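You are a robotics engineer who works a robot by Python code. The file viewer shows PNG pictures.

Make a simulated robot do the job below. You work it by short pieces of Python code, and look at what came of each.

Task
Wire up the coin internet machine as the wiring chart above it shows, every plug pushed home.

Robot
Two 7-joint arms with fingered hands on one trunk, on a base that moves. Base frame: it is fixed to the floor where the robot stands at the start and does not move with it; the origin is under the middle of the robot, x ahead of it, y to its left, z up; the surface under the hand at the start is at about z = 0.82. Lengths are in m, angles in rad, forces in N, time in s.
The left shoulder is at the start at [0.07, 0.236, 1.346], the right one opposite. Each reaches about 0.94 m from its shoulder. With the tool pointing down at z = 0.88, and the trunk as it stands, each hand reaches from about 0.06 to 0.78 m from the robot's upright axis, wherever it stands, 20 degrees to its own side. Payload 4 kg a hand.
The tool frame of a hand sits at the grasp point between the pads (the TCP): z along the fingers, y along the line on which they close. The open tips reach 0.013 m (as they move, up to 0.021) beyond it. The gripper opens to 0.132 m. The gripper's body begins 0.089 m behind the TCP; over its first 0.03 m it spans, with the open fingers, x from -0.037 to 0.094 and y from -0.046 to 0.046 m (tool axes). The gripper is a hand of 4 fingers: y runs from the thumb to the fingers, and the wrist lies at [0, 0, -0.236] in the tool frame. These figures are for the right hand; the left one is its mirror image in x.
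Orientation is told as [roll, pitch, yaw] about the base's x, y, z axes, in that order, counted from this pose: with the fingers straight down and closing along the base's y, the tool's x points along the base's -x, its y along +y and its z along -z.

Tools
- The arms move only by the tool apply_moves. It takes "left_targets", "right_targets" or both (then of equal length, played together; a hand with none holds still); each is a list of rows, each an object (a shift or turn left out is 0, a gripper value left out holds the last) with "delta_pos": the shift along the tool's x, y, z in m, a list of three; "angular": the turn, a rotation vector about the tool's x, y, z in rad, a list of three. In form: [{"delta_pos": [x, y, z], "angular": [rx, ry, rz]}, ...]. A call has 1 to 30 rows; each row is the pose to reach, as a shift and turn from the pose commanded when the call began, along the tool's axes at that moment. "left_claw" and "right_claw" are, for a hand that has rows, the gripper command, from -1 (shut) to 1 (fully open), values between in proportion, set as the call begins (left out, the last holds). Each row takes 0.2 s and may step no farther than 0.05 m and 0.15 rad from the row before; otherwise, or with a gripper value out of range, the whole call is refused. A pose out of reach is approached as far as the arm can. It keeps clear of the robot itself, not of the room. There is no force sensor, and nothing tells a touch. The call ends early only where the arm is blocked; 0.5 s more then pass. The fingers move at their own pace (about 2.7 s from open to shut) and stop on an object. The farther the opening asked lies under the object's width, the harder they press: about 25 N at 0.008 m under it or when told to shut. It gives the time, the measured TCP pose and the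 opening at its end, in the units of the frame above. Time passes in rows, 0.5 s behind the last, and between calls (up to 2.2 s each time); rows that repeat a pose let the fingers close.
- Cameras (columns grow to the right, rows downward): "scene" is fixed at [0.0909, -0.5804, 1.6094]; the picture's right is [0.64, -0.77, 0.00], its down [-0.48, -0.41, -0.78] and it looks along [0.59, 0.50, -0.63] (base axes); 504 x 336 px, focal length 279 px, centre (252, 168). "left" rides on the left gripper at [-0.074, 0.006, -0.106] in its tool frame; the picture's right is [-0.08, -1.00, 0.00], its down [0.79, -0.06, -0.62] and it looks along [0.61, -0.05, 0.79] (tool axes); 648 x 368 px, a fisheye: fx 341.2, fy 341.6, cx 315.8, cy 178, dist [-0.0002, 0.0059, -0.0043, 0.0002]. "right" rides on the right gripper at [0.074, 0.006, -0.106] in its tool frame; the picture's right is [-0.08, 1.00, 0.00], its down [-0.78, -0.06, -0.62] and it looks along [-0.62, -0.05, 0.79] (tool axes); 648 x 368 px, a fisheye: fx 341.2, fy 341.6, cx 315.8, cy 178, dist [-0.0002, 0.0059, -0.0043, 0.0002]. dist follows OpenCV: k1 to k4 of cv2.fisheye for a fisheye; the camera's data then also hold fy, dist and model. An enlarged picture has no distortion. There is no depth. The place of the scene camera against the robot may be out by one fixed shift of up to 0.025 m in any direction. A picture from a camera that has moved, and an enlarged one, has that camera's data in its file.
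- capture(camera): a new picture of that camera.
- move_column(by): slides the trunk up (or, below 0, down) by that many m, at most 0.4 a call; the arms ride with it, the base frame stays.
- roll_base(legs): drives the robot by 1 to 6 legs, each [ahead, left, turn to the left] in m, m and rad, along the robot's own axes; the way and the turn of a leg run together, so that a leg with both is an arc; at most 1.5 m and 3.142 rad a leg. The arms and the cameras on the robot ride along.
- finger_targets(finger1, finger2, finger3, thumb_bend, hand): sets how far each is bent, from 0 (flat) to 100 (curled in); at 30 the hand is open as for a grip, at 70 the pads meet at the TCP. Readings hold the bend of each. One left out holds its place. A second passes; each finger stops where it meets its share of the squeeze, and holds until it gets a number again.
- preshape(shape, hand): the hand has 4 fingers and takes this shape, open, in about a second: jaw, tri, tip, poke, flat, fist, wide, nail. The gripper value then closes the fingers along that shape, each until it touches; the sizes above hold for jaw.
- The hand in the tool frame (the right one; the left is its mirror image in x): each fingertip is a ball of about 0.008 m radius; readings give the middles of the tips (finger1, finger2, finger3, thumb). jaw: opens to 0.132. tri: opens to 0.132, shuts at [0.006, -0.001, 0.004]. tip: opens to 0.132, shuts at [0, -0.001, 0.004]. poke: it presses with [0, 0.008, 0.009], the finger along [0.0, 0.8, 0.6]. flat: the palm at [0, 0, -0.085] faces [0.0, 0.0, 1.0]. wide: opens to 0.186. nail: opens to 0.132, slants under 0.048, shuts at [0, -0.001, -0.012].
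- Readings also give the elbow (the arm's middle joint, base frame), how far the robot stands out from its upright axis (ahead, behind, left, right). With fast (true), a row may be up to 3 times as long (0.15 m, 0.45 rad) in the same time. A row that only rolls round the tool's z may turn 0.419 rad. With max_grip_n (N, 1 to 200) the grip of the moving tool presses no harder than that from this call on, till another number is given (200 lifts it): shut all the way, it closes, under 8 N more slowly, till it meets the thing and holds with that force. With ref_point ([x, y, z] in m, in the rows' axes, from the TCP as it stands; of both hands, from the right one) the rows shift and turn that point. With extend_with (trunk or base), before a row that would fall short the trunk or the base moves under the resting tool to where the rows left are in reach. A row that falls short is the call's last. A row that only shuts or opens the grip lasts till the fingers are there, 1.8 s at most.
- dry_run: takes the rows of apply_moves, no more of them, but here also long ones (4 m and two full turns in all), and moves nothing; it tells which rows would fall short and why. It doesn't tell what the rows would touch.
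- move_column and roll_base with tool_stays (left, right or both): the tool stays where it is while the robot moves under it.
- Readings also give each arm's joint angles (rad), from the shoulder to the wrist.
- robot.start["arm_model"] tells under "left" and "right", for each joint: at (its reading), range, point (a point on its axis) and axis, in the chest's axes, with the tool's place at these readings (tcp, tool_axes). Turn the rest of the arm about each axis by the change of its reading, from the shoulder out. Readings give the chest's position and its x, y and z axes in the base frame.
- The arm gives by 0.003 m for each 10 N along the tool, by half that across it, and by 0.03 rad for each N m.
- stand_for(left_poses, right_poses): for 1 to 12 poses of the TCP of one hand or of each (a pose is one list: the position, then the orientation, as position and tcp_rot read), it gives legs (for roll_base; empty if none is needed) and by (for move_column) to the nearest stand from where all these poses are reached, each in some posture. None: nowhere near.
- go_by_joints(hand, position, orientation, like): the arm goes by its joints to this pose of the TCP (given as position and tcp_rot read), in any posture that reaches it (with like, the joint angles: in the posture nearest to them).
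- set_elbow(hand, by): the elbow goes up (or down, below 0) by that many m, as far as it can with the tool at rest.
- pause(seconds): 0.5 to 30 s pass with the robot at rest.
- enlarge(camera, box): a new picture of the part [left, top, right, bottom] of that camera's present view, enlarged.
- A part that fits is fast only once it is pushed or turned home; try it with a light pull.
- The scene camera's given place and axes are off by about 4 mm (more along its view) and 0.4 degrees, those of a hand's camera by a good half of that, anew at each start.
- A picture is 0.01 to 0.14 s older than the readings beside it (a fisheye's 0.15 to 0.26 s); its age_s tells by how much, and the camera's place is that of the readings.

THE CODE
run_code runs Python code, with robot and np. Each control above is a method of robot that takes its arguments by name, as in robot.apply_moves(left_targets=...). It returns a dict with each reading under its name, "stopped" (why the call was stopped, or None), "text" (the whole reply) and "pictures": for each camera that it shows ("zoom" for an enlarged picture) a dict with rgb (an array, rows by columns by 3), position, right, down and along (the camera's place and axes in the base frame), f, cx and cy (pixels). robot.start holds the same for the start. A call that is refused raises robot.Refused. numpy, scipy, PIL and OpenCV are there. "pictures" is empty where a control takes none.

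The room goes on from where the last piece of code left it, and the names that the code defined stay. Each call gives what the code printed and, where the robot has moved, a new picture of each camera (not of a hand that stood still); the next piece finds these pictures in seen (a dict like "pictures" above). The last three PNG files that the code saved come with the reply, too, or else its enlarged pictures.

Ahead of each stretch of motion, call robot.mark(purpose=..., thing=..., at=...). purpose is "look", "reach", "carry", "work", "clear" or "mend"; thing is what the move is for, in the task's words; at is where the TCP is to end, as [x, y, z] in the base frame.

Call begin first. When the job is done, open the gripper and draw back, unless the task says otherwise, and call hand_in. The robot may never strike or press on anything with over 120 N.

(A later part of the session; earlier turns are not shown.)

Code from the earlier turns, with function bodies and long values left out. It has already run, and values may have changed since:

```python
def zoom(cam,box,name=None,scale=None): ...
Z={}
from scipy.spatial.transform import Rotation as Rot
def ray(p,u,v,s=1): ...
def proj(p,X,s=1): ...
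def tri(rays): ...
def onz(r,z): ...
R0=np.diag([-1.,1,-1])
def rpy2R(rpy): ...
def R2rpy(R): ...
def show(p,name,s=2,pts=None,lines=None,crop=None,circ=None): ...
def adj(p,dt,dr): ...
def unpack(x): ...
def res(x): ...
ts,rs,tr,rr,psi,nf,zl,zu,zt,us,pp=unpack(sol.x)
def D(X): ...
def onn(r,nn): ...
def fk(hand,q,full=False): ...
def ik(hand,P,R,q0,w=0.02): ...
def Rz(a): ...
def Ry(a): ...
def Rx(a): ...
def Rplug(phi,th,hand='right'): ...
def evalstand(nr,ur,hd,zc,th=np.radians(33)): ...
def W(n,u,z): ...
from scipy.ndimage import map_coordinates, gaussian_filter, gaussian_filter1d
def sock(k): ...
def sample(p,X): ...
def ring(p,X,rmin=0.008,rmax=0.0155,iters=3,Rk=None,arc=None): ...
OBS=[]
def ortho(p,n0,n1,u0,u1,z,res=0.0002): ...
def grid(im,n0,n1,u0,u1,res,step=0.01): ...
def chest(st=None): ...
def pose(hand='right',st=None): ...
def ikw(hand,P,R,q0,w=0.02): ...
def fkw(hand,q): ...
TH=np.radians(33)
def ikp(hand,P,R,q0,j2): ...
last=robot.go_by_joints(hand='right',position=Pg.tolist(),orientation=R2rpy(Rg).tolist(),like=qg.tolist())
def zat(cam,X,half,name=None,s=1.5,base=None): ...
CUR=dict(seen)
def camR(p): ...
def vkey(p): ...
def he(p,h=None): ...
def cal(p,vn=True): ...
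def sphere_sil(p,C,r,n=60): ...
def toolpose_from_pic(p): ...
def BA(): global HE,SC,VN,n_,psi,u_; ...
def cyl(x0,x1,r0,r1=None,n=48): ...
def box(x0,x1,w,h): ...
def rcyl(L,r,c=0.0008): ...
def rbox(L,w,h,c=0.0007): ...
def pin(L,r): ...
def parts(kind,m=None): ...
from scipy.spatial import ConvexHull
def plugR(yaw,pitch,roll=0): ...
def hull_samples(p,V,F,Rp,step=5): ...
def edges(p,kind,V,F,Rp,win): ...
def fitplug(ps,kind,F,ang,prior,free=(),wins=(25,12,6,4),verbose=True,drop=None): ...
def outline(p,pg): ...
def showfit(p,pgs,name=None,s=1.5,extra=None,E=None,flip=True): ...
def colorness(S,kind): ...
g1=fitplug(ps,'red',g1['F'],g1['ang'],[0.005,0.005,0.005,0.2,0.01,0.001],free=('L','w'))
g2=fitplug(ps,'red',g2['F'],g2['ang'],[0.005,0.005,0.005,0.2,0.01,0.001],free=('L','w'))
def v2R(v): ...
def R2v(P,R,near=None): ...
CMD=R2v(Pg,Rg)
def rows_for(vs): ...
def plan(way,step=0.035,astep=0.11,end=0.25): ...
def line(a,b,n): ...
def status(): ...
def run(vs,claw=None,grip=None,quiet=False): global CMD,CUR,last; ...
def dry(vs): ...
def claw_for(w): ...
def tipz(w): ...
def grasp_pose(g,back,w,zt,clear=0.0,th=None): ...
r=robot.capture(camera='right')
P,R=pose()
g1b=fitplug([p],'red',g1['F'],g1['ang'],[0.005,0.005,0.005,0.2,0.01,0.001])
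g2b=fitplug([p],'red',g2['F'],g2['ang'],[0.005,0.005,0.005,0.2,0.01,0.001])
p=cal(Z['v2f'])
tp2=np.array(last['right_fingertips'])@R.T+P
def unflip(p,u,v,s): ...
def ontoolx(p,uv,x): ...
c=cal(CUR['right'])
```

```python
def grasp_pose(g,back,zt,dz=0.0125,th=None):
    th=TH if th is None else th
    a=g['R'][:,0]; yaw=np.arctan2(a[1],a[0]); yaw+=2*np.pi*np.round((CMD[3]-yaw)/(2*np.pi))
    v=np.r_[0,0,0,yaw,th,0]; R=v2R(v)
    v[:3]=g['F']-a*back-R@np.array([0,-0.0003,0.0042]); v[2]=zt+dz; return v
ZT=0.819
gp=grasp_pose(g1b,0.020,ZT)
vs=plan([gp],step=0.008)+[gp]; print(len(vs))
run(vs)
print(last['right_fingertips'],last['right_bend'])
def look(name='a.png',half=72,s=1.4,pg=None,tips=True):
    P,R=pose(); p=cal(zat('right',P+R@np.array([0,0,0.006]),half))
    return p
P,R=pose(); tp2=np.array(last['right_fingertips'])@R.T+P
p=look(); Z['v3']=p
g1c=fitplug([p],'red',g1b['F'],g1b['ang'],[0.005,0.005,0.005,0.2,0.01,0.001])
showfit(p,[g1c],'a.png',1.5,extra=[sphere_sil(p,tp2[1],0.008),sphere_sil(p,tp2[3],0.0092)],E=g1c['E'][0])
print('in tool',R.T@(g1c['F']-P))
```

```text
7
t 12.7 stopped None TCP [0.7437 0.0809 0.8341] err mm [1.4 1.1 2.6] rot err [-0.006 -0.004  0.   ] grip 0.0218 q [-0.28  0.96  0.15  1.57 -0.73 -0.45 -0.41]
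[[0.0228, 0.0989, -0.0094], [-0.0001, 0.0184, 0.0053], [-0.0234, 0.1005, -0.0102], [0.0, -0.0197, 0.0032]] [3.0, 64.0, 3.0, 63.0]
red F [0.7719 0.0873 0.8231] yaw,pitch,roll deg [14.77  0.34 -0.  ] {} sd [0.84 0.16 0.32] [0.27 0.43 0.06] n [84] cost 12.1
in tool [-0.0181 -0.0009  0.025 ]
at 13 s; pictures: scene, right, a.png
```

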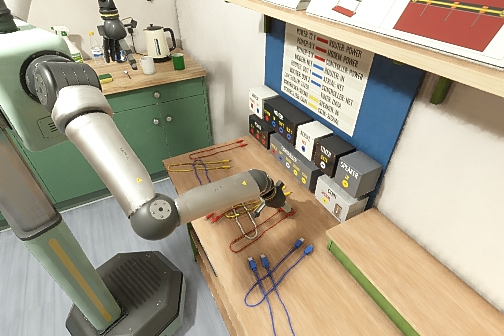

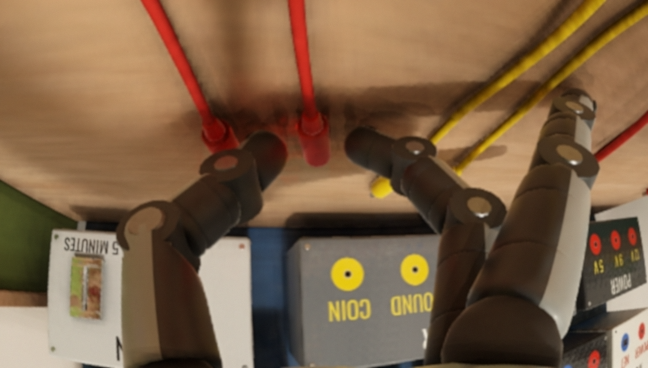

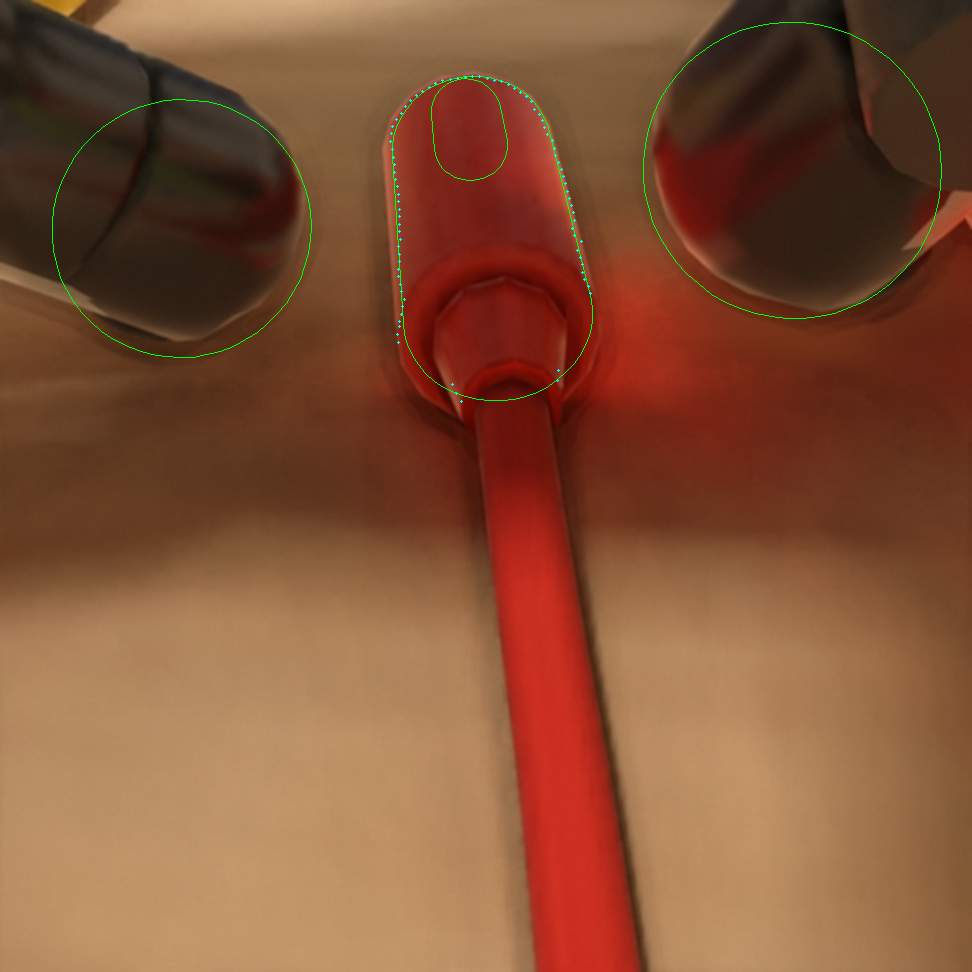

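```python
def edges(p,kind,V,F,Rp,win):
    hs=hull_samples(p,V,F,Rp); a=hs[:,0].astype(int); b=hs[:,1].astype(int); t=hs[:,2:3]; nr=hs[:,3:5]
    uvs=proj(p,V@Rp.T+F); uv=uvs[a]*(1-t)+uvs[b]*t; tg=np.c_[-nr[:,1],nr[:,0]]
    size=np.sqrt(ConvexHull(uvs).volume); off=int(np.clip(size*0.06,3,10)*2)
    ss=np.arange(-win-10,win+10.01,0.5); im=p['rgb'].astype(float); S=0
    for dt in (-3,-1.5,0,1.5,3):
        Q=uv[:,None,:]+nr[:,None,:]*ss[None,:,None]+tg[:,None,:]*dt
        S=S+np.stack([map_coordinates(im[...,c],[Q[...,1],Q[...,0]],order=1,cval=np.nan) for c in range(3)],-1)/5
    C=colorness(S,kind); good=~np.isnan(C).any(1); C=np.nan_to_num(C); S=np.nan_to_num(S)
    n=len(ss); idx=np.arange(20,n-20); sc_=ss[idx]
    cin=C[:,idx-off]; cout=C[:,idx+6]
    G=np.linalg.norm(gaussian_filter1d(S,1.5,axis=1,order=1),axis=2)[:,idx]
    ismax=np.zeros_like(G,bool); ismax[:,1:-1]=(G[:,1:-1]>=G[:,:-2])&(G[:,1:-1]>=G[:,2:])
    score=np.where((cin>0.4)&ismax&(G>1.2),G*cin*(1-0.75*cout),0)*np.exp(-0.5*(sc_/win)**2)
    j=score.argmax(1); ok=good&(score.max(1)>0.8)
    ii=np.arange(len(j)); jj=np.clip(j,1,len(idx)-2); den=G[ii,jj-1]-2*G[ii,jj]+G[ii,jj+1]
    sub=np.clip(0.5*(G[ii,jj-1]-G[ii,jj+1])/np.where(np.abs(den)>1e-9,den,1),-0.5,0.5)*0.5
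    E=uv+nr*(sc_[j]+sub)[:,None]
    return a[ok],b[ok],t[ok],nr[ok],E[ok]
for key,g in [('v1a',g1),('v2a',g1b)]:
    fitplug([cal(Z[key])],'red',g['F'],g['ang'],[0.005,0.005,0.005,0.2,0.01,0.001])
g1c=fitplug([p],'red',g1b['F'],g1b['ang'],[0.005,0.005,0.005,0.2,0.01,0.001])
print('in tool',R.T@(g1c['F']-P))
showfit(p,[g1c],'a.png',1.5,E=g1c['E'][0])
q=cal(zat('right',g2b['F']-0.02*g2b['R'][:,0],54)); showfit(q,[g2b],'b.png',1.3)
for k in ['c_coin','c_sound']:
    q=zat('right',sock(k),30); Z['v3'+k]=q; q=cal(q)
    o=ring(q,sock(k),0.007,0.017)
    if o:
        print(k,(D(o[0])-D(sock(k)))*1000,round(o[1]*1000,2),o[2],q['f'])
        OBS.append(('v3'+k,k,proj(q,o[0])[0],o[1]/np.linalg.norm(o[0]-q['position'])))
```

```text
red F [0.7629 0.086  0.8244] yaw,pitch,roll deg [15.19  0.17 -0.  ] {} sd [0.71 0.15 0.64] [0.22 0.5  0.06] n [104] cost 2.7
red F [0.7623 0.0849 0.8258] yaw,pitch,roll deg [15.03 -0.06 -0.  ] {} sd [0.47 0.09 0.25] [0.16 0.37 0.06] n [112] cost 3.6
red F [0.7636 0.0856 0.8263] yaw,pitch,roll deg [14.72  0.31 -0.  ] {} sd [0.57 0.12 0.22] [0.18 0.37 0.06] n [107] cost 7.8
in tool [-0.0127 -0.0005  0.0176]
c_coin [ 0.    -0.445  1.532] 12.09 101 2417.3
c_sound [-0.     -0.5614  1.6158] 12.11 120 2417.3
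at 13 s; pictures: a.png, b.png
```

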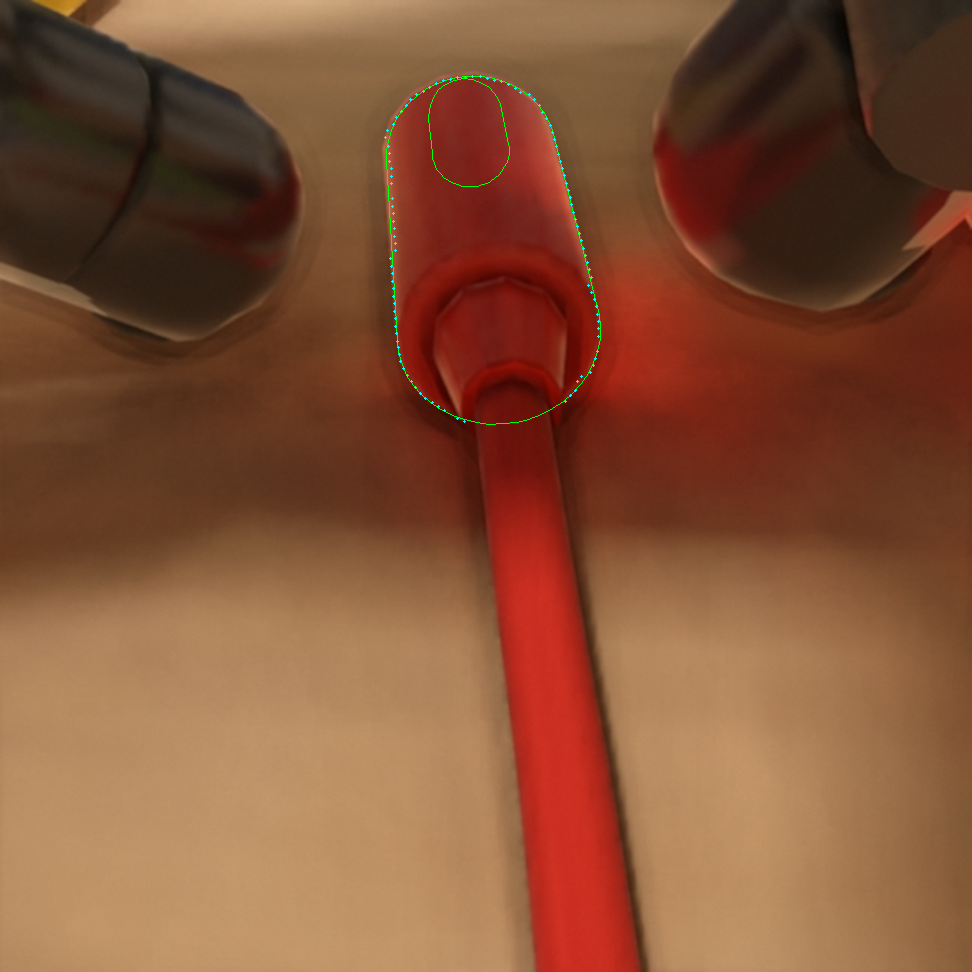

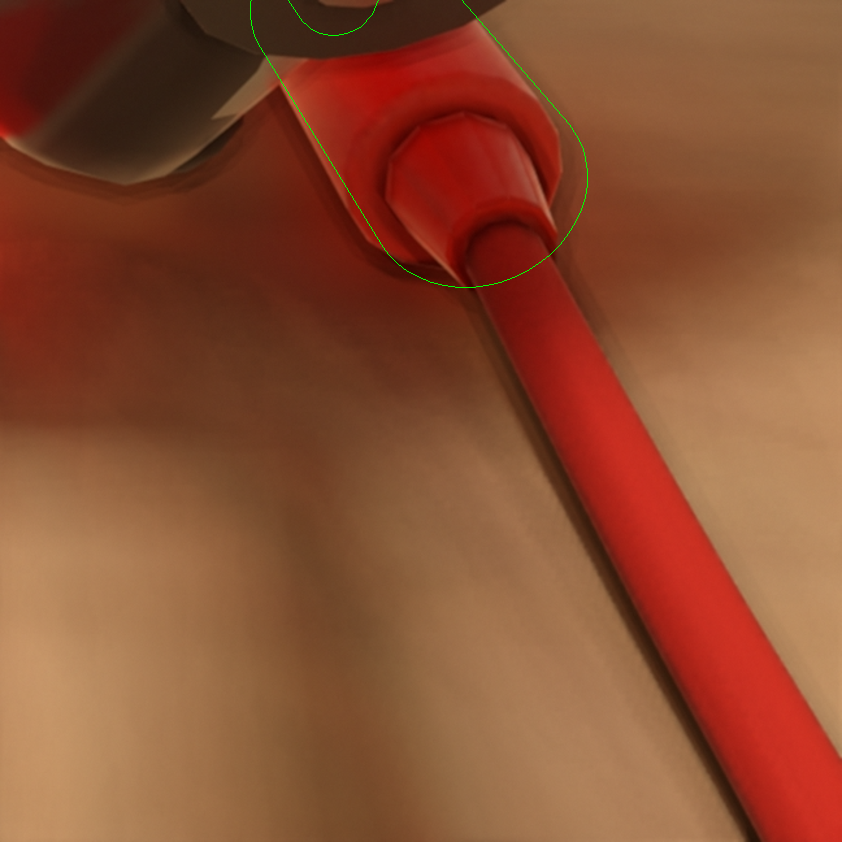

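```python
ZT=0.820
v=CMD.copy(); v[2]+=0.0008
run([v,v,v],claw=-1)
print(last['right_fingertips'],last['right_bend'])
def inhand(kind,Ft,angt,prior=(0.003,0.003,0.003,0.1,0.1,0.001),name='a.png',half=60,wins=(25,12,6,4),s=1.3,extra=None):
    """Ft: front centre in tool frame; angt: plug axes in tool frame (3x3)"""
    P,R=pose(); F=P+R@Ft; Rp=R@angt; a=Rot.from_matrix(Rp).as_euler('ZYX'); ang=[a[0],-a[1],a[2]]
    p=cal(zat('right',F-Rp[:,0]*0.008,half),vn=False)
    g=fitplug([p],kind,F,ang,list(prior),wins=wins)
    g['Ft']=R.T@(g['F']-P); g['Rt']=R.T@g['R']; g['p']=p
    h=Ry(-TH)@R0; Fl=h@g['Ft']; al=Rot.from_matrix(h@g['Rt']).as_euler('ZYX',degrees=True)
    print(' in hand (fwd,left,up) mm',(Fl*1000).round(2),'yaw,pitch,roll',np.round([al[0],-al[1],al[2]],2))
    if name: showfit(p,[g],name,s,E=g['E'][0],extra=extra)
    return g
P,R=pose()
h0=inhand('red',np.array([-0.0127,-0.0005,0.0176]),R.T@g1c['R'])
```

```text
t 14.8 stopped None TCP [0.7445 0.0805 0.836 ] err mm [2.1 0.6 3.7] rot err [ 0.002 -0.006  0.006] grip 0.0064 q [-0.27  0.96  0.15  1.57 -0.74 -0.44 -0.4 ]
[[0.0237, 0.0927, -0.005], [0.0005, 0.0071, 0.0043], [-0.0225, 0.0922, -0.0026], [0.0005, -0.0135, 0.0029]] [11.0, 71.0, 12.0, 67.0]
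red F [0.7644 0.0876 0.826 ] yaw,pitch,roll deg [21.61 -1.23 -0.  ] {} sd [1.96 0.64 1.1 ] [1.38 1.97 0.06] n [25] cost 3.5
 in hand (fwd,left,up) mm [ 21.06   1.69 -10.12] yaw,pitch,roll [ 6.67 -1.59 -0.1 ]
at 15 s; pictures: scene, right, a.png
```

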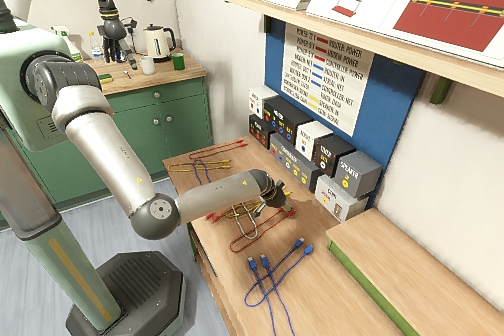

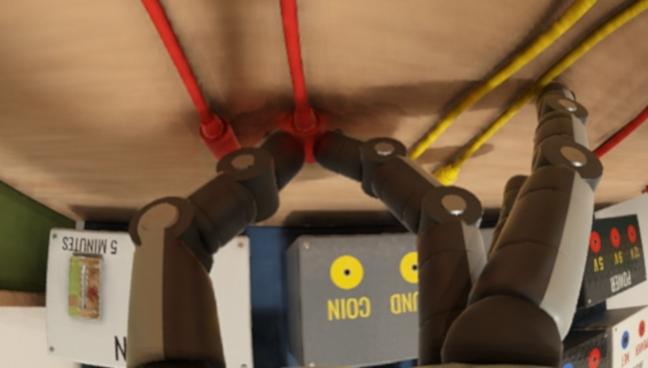

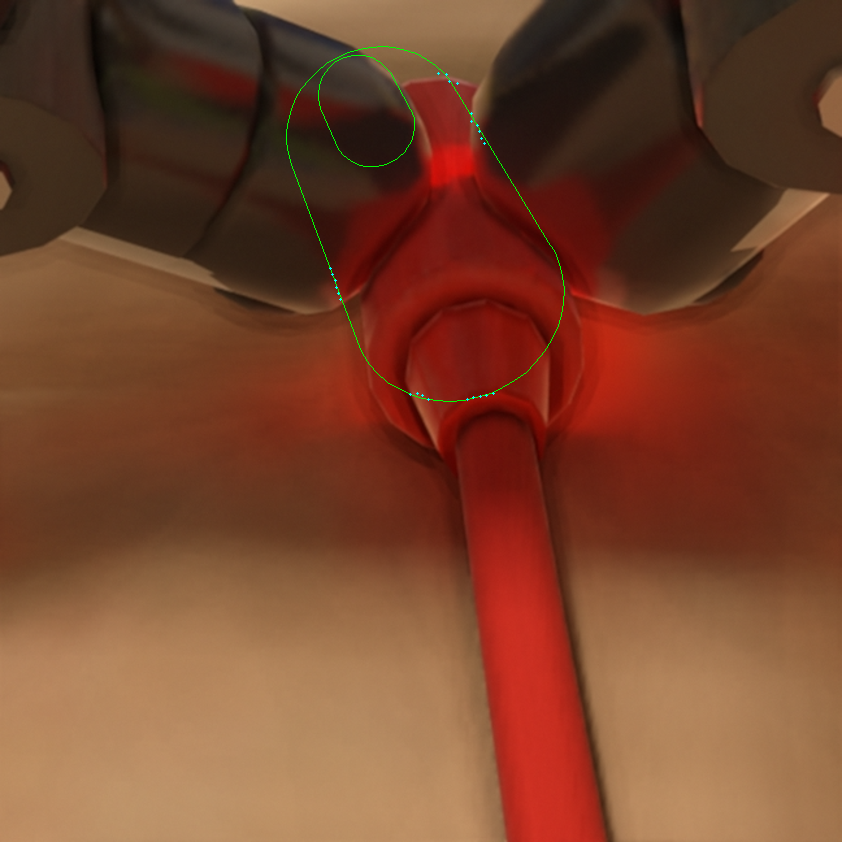

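```python
def fing(**kw):
    global last
    last=robot.finger_targets(hand='right',**kw); status(); print(last['right_fingertips'],last['right_bend'])
robot.mark(purpose='mend',thing='first plug of a red cable',at=CMD[:3].tolist())
fing(finger1=0,finger2=64,finger3=0,thumb_bend=63)
v=CMD.copy(); v[2]=0.8305
run([v],grip=15)
print(last['right_fingertips'],last['right_bend'])
P,R=pose(); p=look()
g1c=fitplug([p],'red',g1c['F'],g1c['ang'],[0.005,0.005,0.005,0.2,0.01,0.001])
print('in hand',Ry(-TH)@R0@R.T@(g1c['F']-P))
showfit(p,[g1c],'a.png',1.3)
```

```text
t 16.0 stopped None TCP [0.7418 0.0792 0.8355] err mm [-0.5 -0.6  3.2] rot err [-0.006 -0.001  0.001] grip 0.116 q [-0.28  0.96  0.15  1.57 -0.73 -0.45 -0.41]
[[0.0234, 0.1033, -0.013], [-0.0008, 0.017, 0.0041], [-0.023, 0.1031, -0.0134], [0.0003, -0.0248, 0.0038]] [1.0, 65.0, 1.0, 61.0]
t 16.4 stopped None TCP [0.7422 0.0797 0.8354] err mm [-0.2 -0.2  4.9] rot err [-0.01  -0.003 -0.001] grip 0.1152 q [-0.28  0.96  0.14  1.57 -0.73 -0.45 -0.41]
[[0.0234, 0.1033, -0.013], [-0.0008, 0.017, 0.0041], [-0.023, 0.1031, -0.0134], [0.0003, -0.0248, 0.0038]] [2.0, 65.0, 1.0, 62.0]
red F [0.765  0.0851 0.8251] yaw,pitch,roll deg [14.84  0.43 -0.  ] {} sd [0.65 0.12 0.26] [0.24 0.39 0.06] n [89] cost 7.6
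in hand [ 0.0235 -0.0004 -0.0104]
at 16 s; pictures: scene, right, a.png
```

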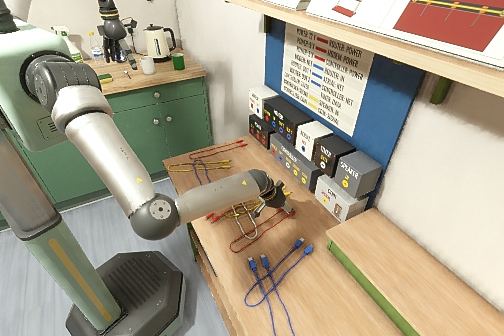

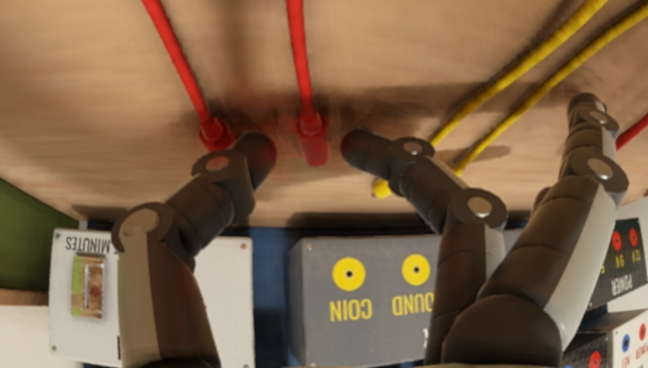

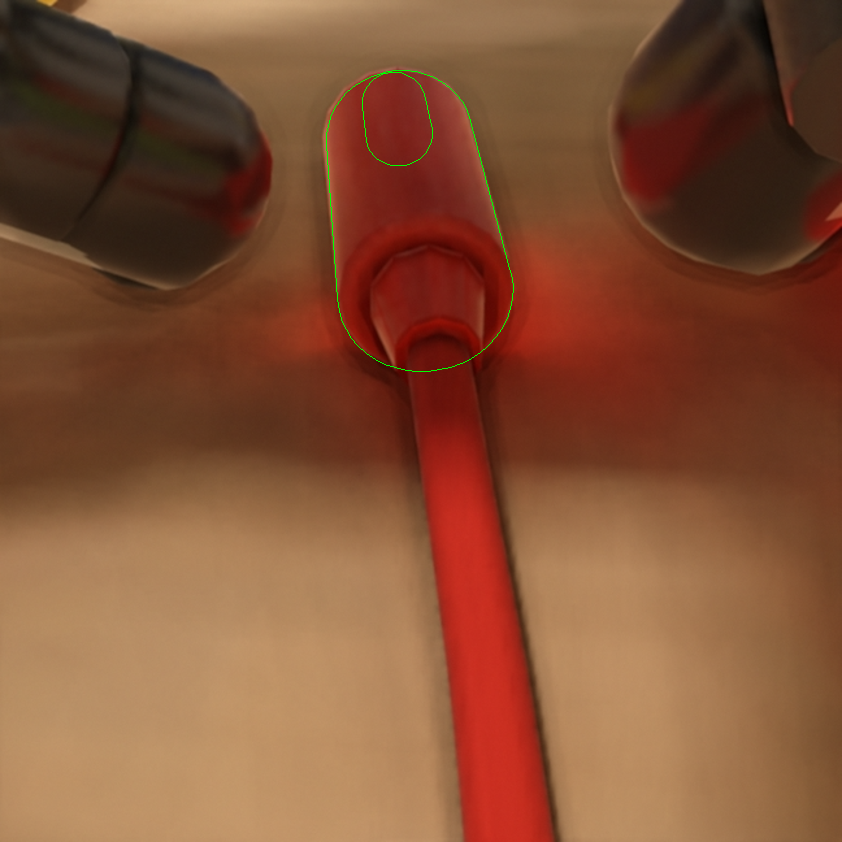

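```python
left=v2R(CMD)[:,1]
a=CMD.copy(); a[2]=0.8345; a[:3]+=left*0.004
b=CMD.copy(); b[2]=0.8335; b[:3]+=left*0.008
run([a,b])
fing(thumb_bend=63)
c=b.copy(); c[2]=0.8312
run([c,c])
print(last['right_fingertips'],last['right_bend'])
P,R=pose(); p=look()
g1c=fitplug([p],'red',g1c['F']+left*0.002,g1c['ang'],[0.005,0.005,0.005,0.2,0.01,0.001])
print('in hand',Ry(-TH)@R0@R.T@(g1c['F']-P))
showfit(p,[g1c],'a.png',1.3)
```

```text
t 17.2 stopped None TCP [0.742  0.087  0.8347] err mm [ 1.6 -0.6  1.2] rot err [-0.006 -0.001  0.003] grip 0.1156 q [-0.28  0.95  0.14  1.59 -0.73 -0.47 -0.4 ]
t 18.5 stopped None TCP [0.7403 0.0894 0.8347] err mm [-0.   1.8  1.2] rot err [-0.002 -0.003  0.004] grip 0.1144 q [-0.28  0.95  0.14  1.59 -0.73 -0.46 -0.4 ]
[[0.0233, 0.1026, -0.0125], [-0.0008, 0.017, 0.0041], [-0.023, 0.1031, -0.0134], [-0.0003, -0.0239, 0.0038]] [2.0, 65.0, 1.0, 61.0]
t 19.4 stopped None TCP [0.741  0.088  0.8347] err mm [0.6 0.4 3.5] rot err [-0.005 -0.002  0.003] grip 0.1018 q [-0.28  0.95  0.14  1.59 -0.73 -0.47 -0.4 ]
[[0.0233, 0.1026, -0.0125], [0.0003, 0.0161, 0.0041], [-0.023, 0.1031, -0.0134], [0.0004, -0.0119, 0.001]] [2.0, 66.0, 1.0, 66.0]
red F [0.765  0.0897 0.8245] yaw,pitch,roll deg [17.37  0.38 -0.  ] {} sd [1.33 0.32 0.65] [0.65 0.57 0.06] n [13] cost 1.3
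in hand [ 0.0237 -0.0044 -0.0103]
at 19 s; pictures: scene, right, a.png
```

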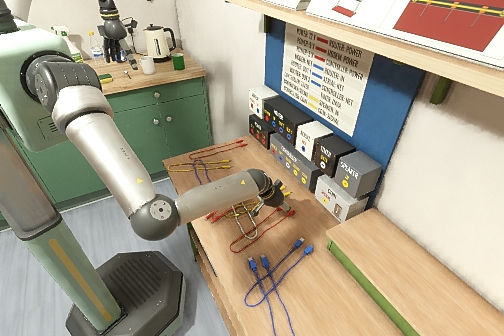

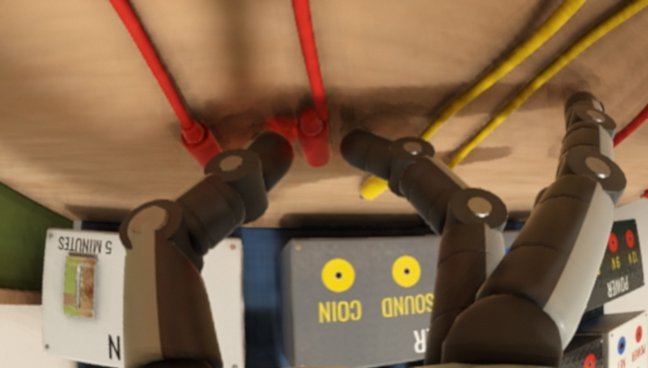

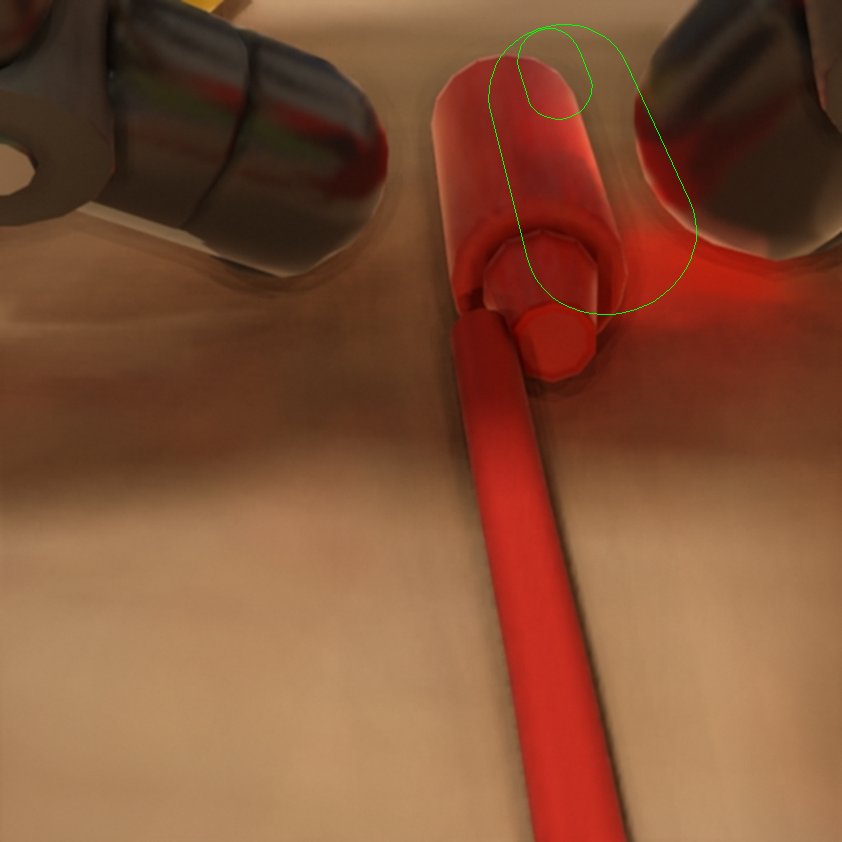

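```python
last=robot.pause(seconds=0.5); status(); print(last['right_fingertips'],last['right_bend'])
CUR['right']=robot.capture(camera='right')['pictures']['right']
P,R=pose(); p=look(half=80)
g1c=fitplug([p],'red',g1b['F']+left*0.010,g1b['ang'],[0.005,0.005,0.005,0.2,0.01,0.001],wins=(50,25,12,6,4))
print('in hand',Ry(-TH)@R0@R.T@(g1c['F']-P))
tp2=np.array(last['right_fingertips'])@R.T+P
showfit(p,[g1c],'a.png',1.5,extra=[sphere_sil(p,tp2[1],0.008),sphere_sil(p,tp2[3],0.0092)])
zat('scene',W(0.745,0.085,0.83),14,'b.png',2)
```

```text
t 20.5 stopped None TCP [0.7385 0.0893 0.835 ] err mm [-1.8  1.7  3.8] rot err [-0.007 -0.005  0.005] grip 0.1183 q [-0.28  0.95  0.14  1.59 -0.73 -0.47 -0.4 ]
[[0.0233, 0.1026, -0.0125], [0.0006, 0.0174, 0.0035], [-0.023, 0.1031, -0.0134], [0.0001, -0.0282, 0.0048]] [2.0, 65.0, 1.0, 61.0]
red F [0.76   0.0946 0.8253] yaw,pitch,roll deg [16.58  0.05 -0.  ] {} sd [0.57 0.12 0.22] [0.18 0.38 0.06] n [102] cost 6.1
in hand [ 0.0221 -0.0003 -0.0099]
at 20 s; pictures: scene, right, a.png, b.png
```

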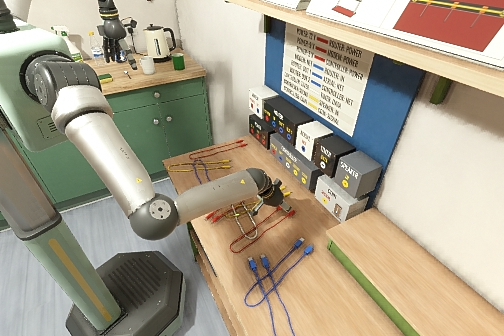

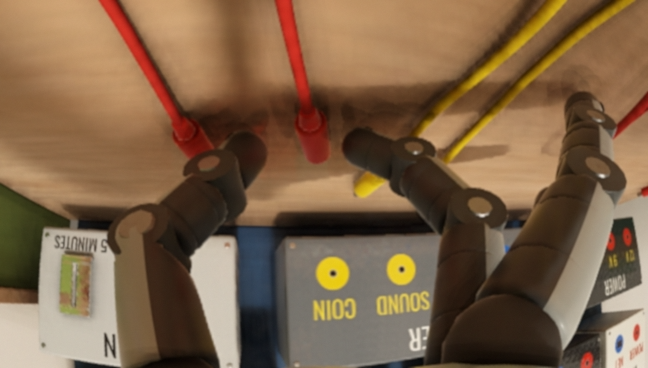

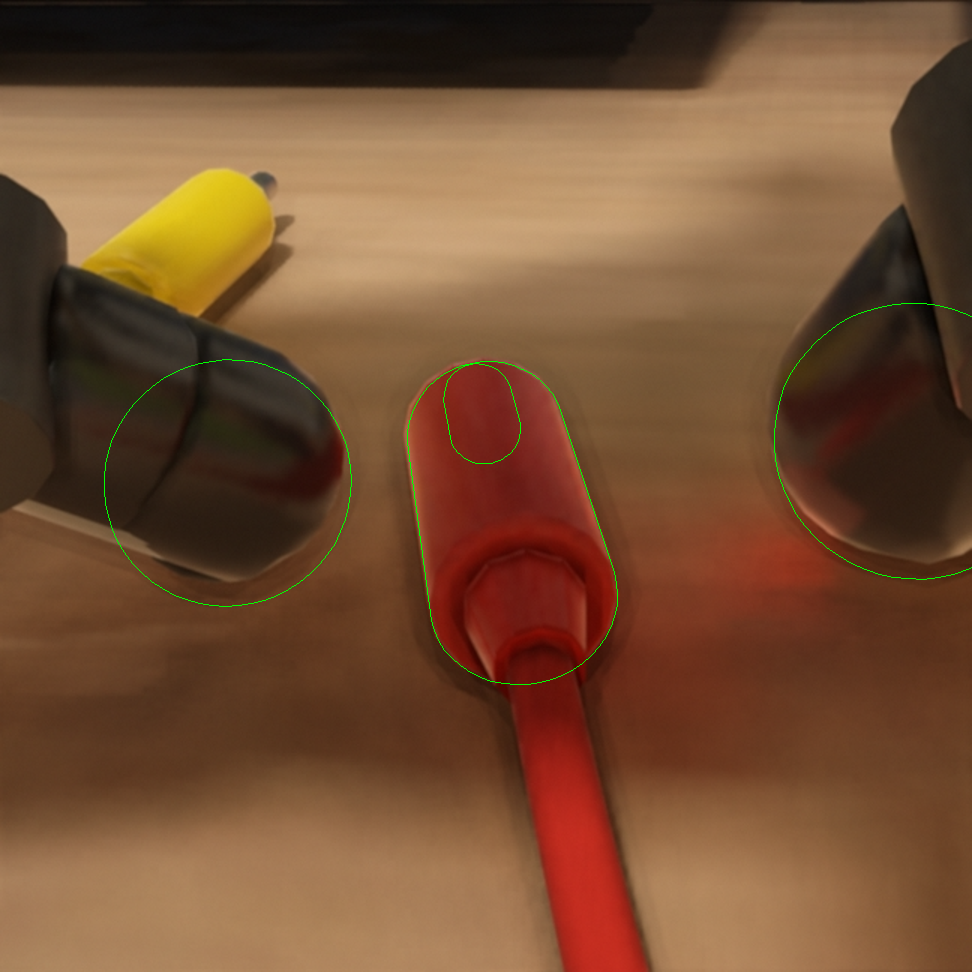

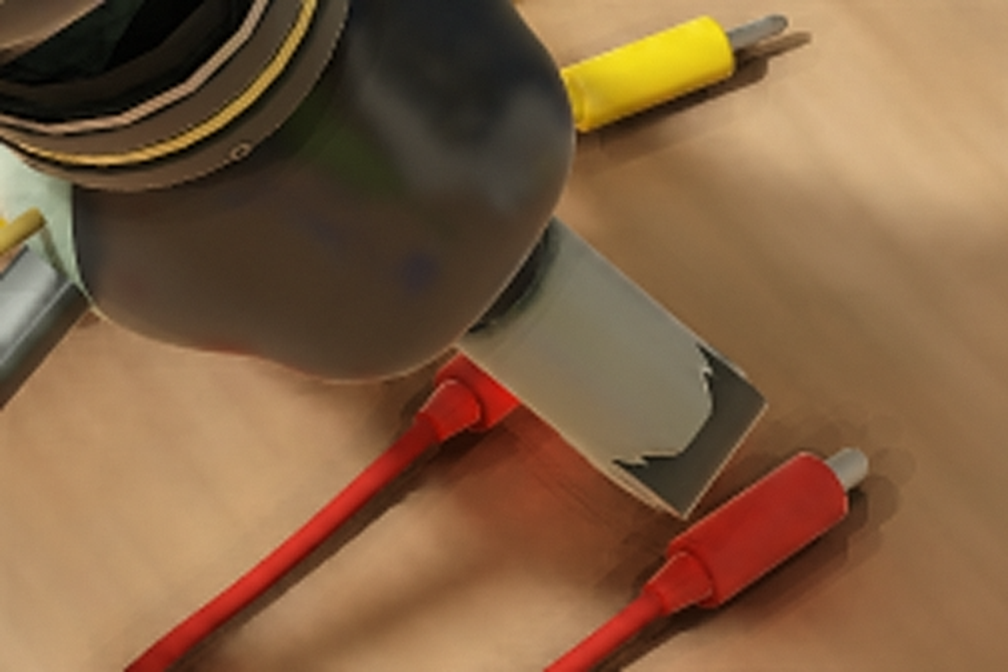

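```python
v=CMD.copy(); v[2]=0.8348
run([v],grip=10)
fing(finger2=78,thumb_bend=78)
robot.mark(purpose='carry',thing='first plug of a red cable',at=(CMD[:3]+[0,0,0.02]).tolist())
w=v.copy(); w[2]+=0.018
run(line(v,w,3)+[w])
print(last['right_fingertips'],last['right_bend'])
P,R=pose(); p=look(half=60)
tp2=np.array(last['right_fingertips'])@R.T+P
showfit(p,[],'a.png',1.5)
_=zat('scene',W(0.745,0.085,0.84),14,'b.png',2)
```

```text
t 21.2 stopped None TCP [0.7388 0.0888 0.8354] err mm [-1.5  1.2  0.6] rot err [-0.003 -0.001  0.004] grip 0.1045 q [-0.28  0.95  0.14  1.6  -0.74 -0.46 -0.39]
t 22.4 stopped None TCP [0.7423 0.0878 0.8374] err mm [2.  0.2 2.6] rot err [-0.001 -0.003  0.003] grip 0.0931 q [-0.28  0.96  0.15  1.6  -0.74 -0.46 -0.39]
[[0.023, 0.1022, -0.0122], [0.0006, 0.0106, 0.0034], [-0.023, 0.1031, -0.0134], [-0.0001, -0.0033, -0.0011]] [0.0, 69.0, 1.0, 72.0]
t 23.6 stopped None TCP [0.7404 0.0869 0.8538] err mm [ 0.1 -0.7  1. ] rot err [-0.    -0.     0.003] grip 0.0929 q [-0.3   0.98  0.18  1.63 -0.78 -0.47 -0.34]
[[0.0231, 0.103, -0.0121], [0.0006, 0.0106, 0.0034], [-0.023, 0.1031, -0.0134], [0.0, -0.0029, -0.001]] [0.0, 69.0, 1.0, 72.0]
at 24 s; pictures: scene, right, a.png, b.png
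```

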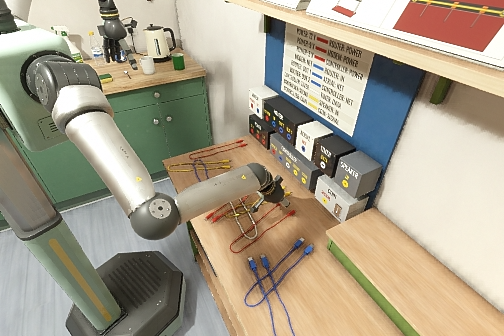

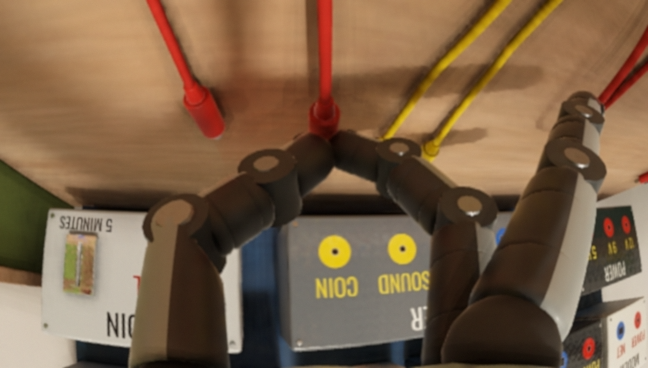

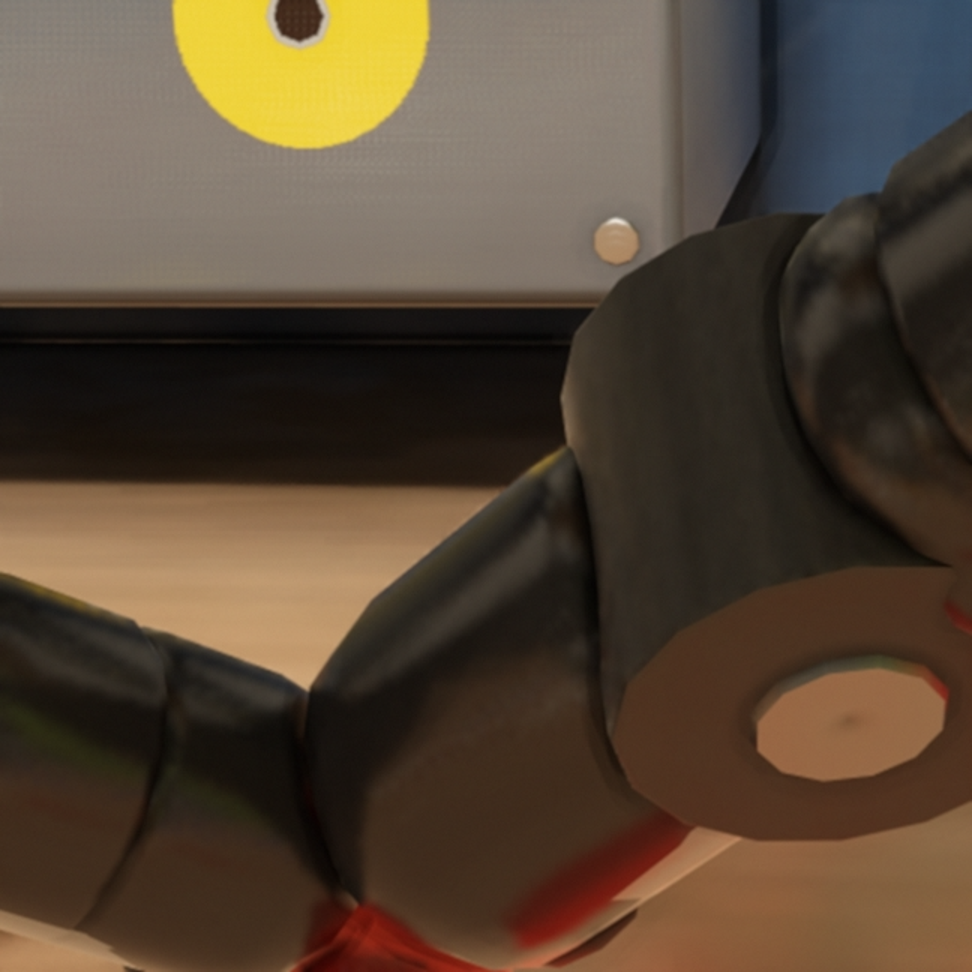

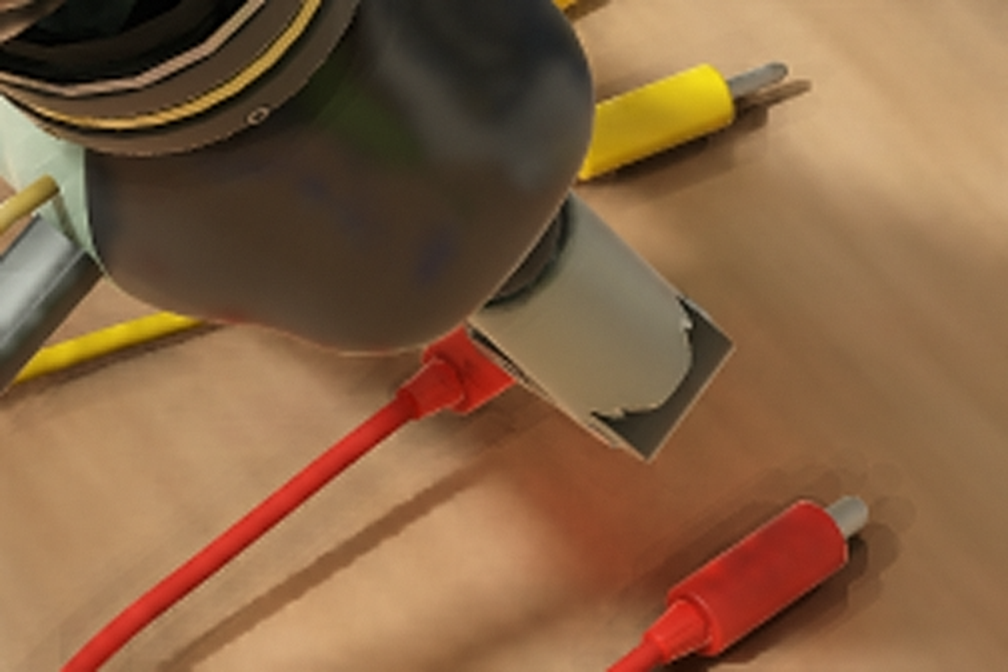

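```python
p=cal(zoom('right',[265,60,385,180]))
Ft=(Ry(-TH)@R0).T@np.array([0.022,0.003,-0.012])
g=fitplug([p],'red',P+R@Ft,[CMD[3],0,0],[0.003,0.005,0.005,0.2,0.2,0.001],wins=(40,25,12,6,4))
print('in hand',Ry(-TH)@R0@R.T@(g['F']-P))
showfit(p,[g],'a.png',1.6,extra=[sphere_sil(p,tp2[1],0.008),sphere_sil(p,tp2[3],0.0092)],E=g['E'][0])
```

```text
red F [0.7611 0.0944 0.8376] yaw,pitch,roll deg [ 9.93 -4.85 -0.  ] {} sd [0.67 0.25 1.12] [0.43 3.04 0.06] n [73] cost 5.0
in hand [ 0.0219  0.002  -0.0162]
at 24 s; pictures: a.png
```

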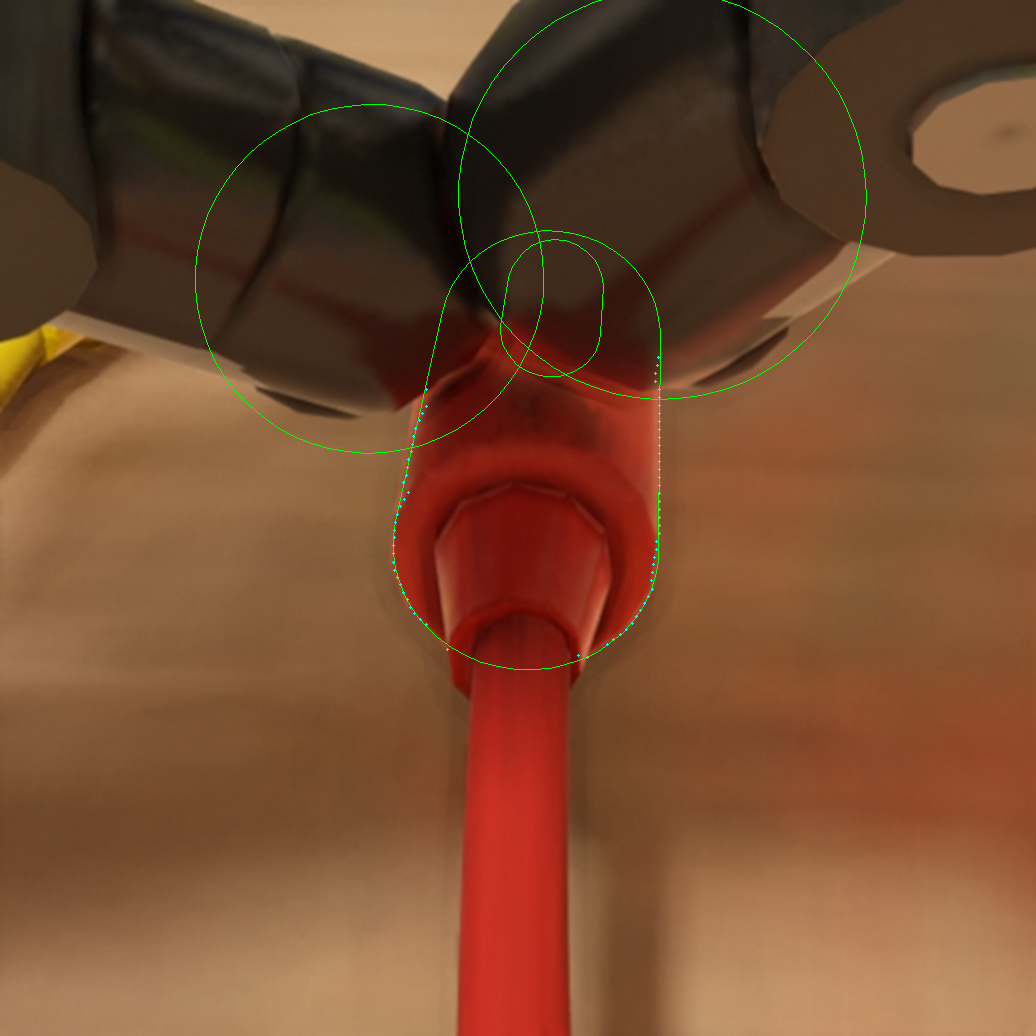

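```python
robot.mark(purpose='mend',thing='first plug of a red cable',at=CMD[:3].tolist())
v=CMD.copy(); v[2]-=0.013
run(line(CMD.copy(),v,2))
fing(finger2=63,thumb_bend=62)
TH=np.radians(28)
w=CMD.copy(); w[2]+=0.022; w[4]=TH
run(line(CMD.copy(),w,3))
last=robot.preshape(shape='nail',hand='right'); print(last['right_fingertips'],last['right_bend'])
v=w.copy(); v[2]-=0.008
run(line(w,v,6)+[v]*7,claw=claw_for(0.022),grip=5)
print(last['right_fingertips'],last['right_bend'])
P,R=pose(); p=look(half=110)
tp2=np.array(last['right_fingertips'])@R.T+P
g=fitplug([p],'red',W(0.761,0.0944,0.8255),[psi+0.2,0,0],[0.005,0.005,0.003,0.2,0.01,0.001],wins=(40,25,12,6,4))
showfit(p,[g],'a.png',1.7,extra=[sphere_sil(p,tp2[1],0.008),sphere_sil(p,tp2[3],0.0092)])
```

```text
t 24.6 stopped None TCP [0.7401 0.0879 0.8401] err mm [-0.2  0.3  0.3] rot err [-0.    -0.     0.003] grip 0.0929 q [-0.29  0.96  0.15  1.61 -0.74 -0.46 -0.38]
t 25.8 stopped None TCP [0.7402 0.0879 0.8401] err mm [-0.1  0.3  0.3] rot err [-0.    -0.     0.003] grip 0.1122 q [-0.29  0.96  0.15  1.61 -0.74 -0.46 -0.38]
[[0.0231, 0.103, -0.0121], [-0.0004, 0.02, 0.0049], [-0.023, 0.1031, -0.0134], [-0.0002, -0.022, 0.0029]] [0.0, 63.0, 1.0, 62.0]
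t 26.9 stopped None TCP [0.7402 0.0872 0.8617] err mm [-0.1 -0.4 -0.1] rot err [-0.001  0.003  0.001] grip 0.1131 q [-0.19  1.02  0.13  1.6  -0.94 -0.5  -0.25]
[[0.0229, 0.1024, -0.0116], [0.0002, 0.0725, 0.0061], [-0.0233, 0.1018, -0.0108], [-0.0003, -0.0727, 0.0045]] [1.0, 30.0, 1.0, 32.0]
t 30.9 stopped None TCP [0.7402 0.0877 0.8532] err mm [-0.1  0.1 -0.6] rot err [-0.001  0.003  0.001] grip 0.0217 q [-0.19  1.01  0.12  1.59 -0.92 -0.5  -0.27]
[[0.023, 0.099, -0.0084], [0.0005, 0.0188, -0.0105], [-0.0229, 0.1, -0.0101], [0.0004, -0.0208, -0.0128]] [4.0, 69.0, 2.0, 52.0]
red F [0.7571 0.0944 0.8263] yaw,pitch,roll deg [11.45 -0.06 -0.  ] {} sd [1.06 0.19 0.66] [0.32 0.56 0.06] n [69] cost 2.5
at 31 s; pictures: scene, right, a.png
```

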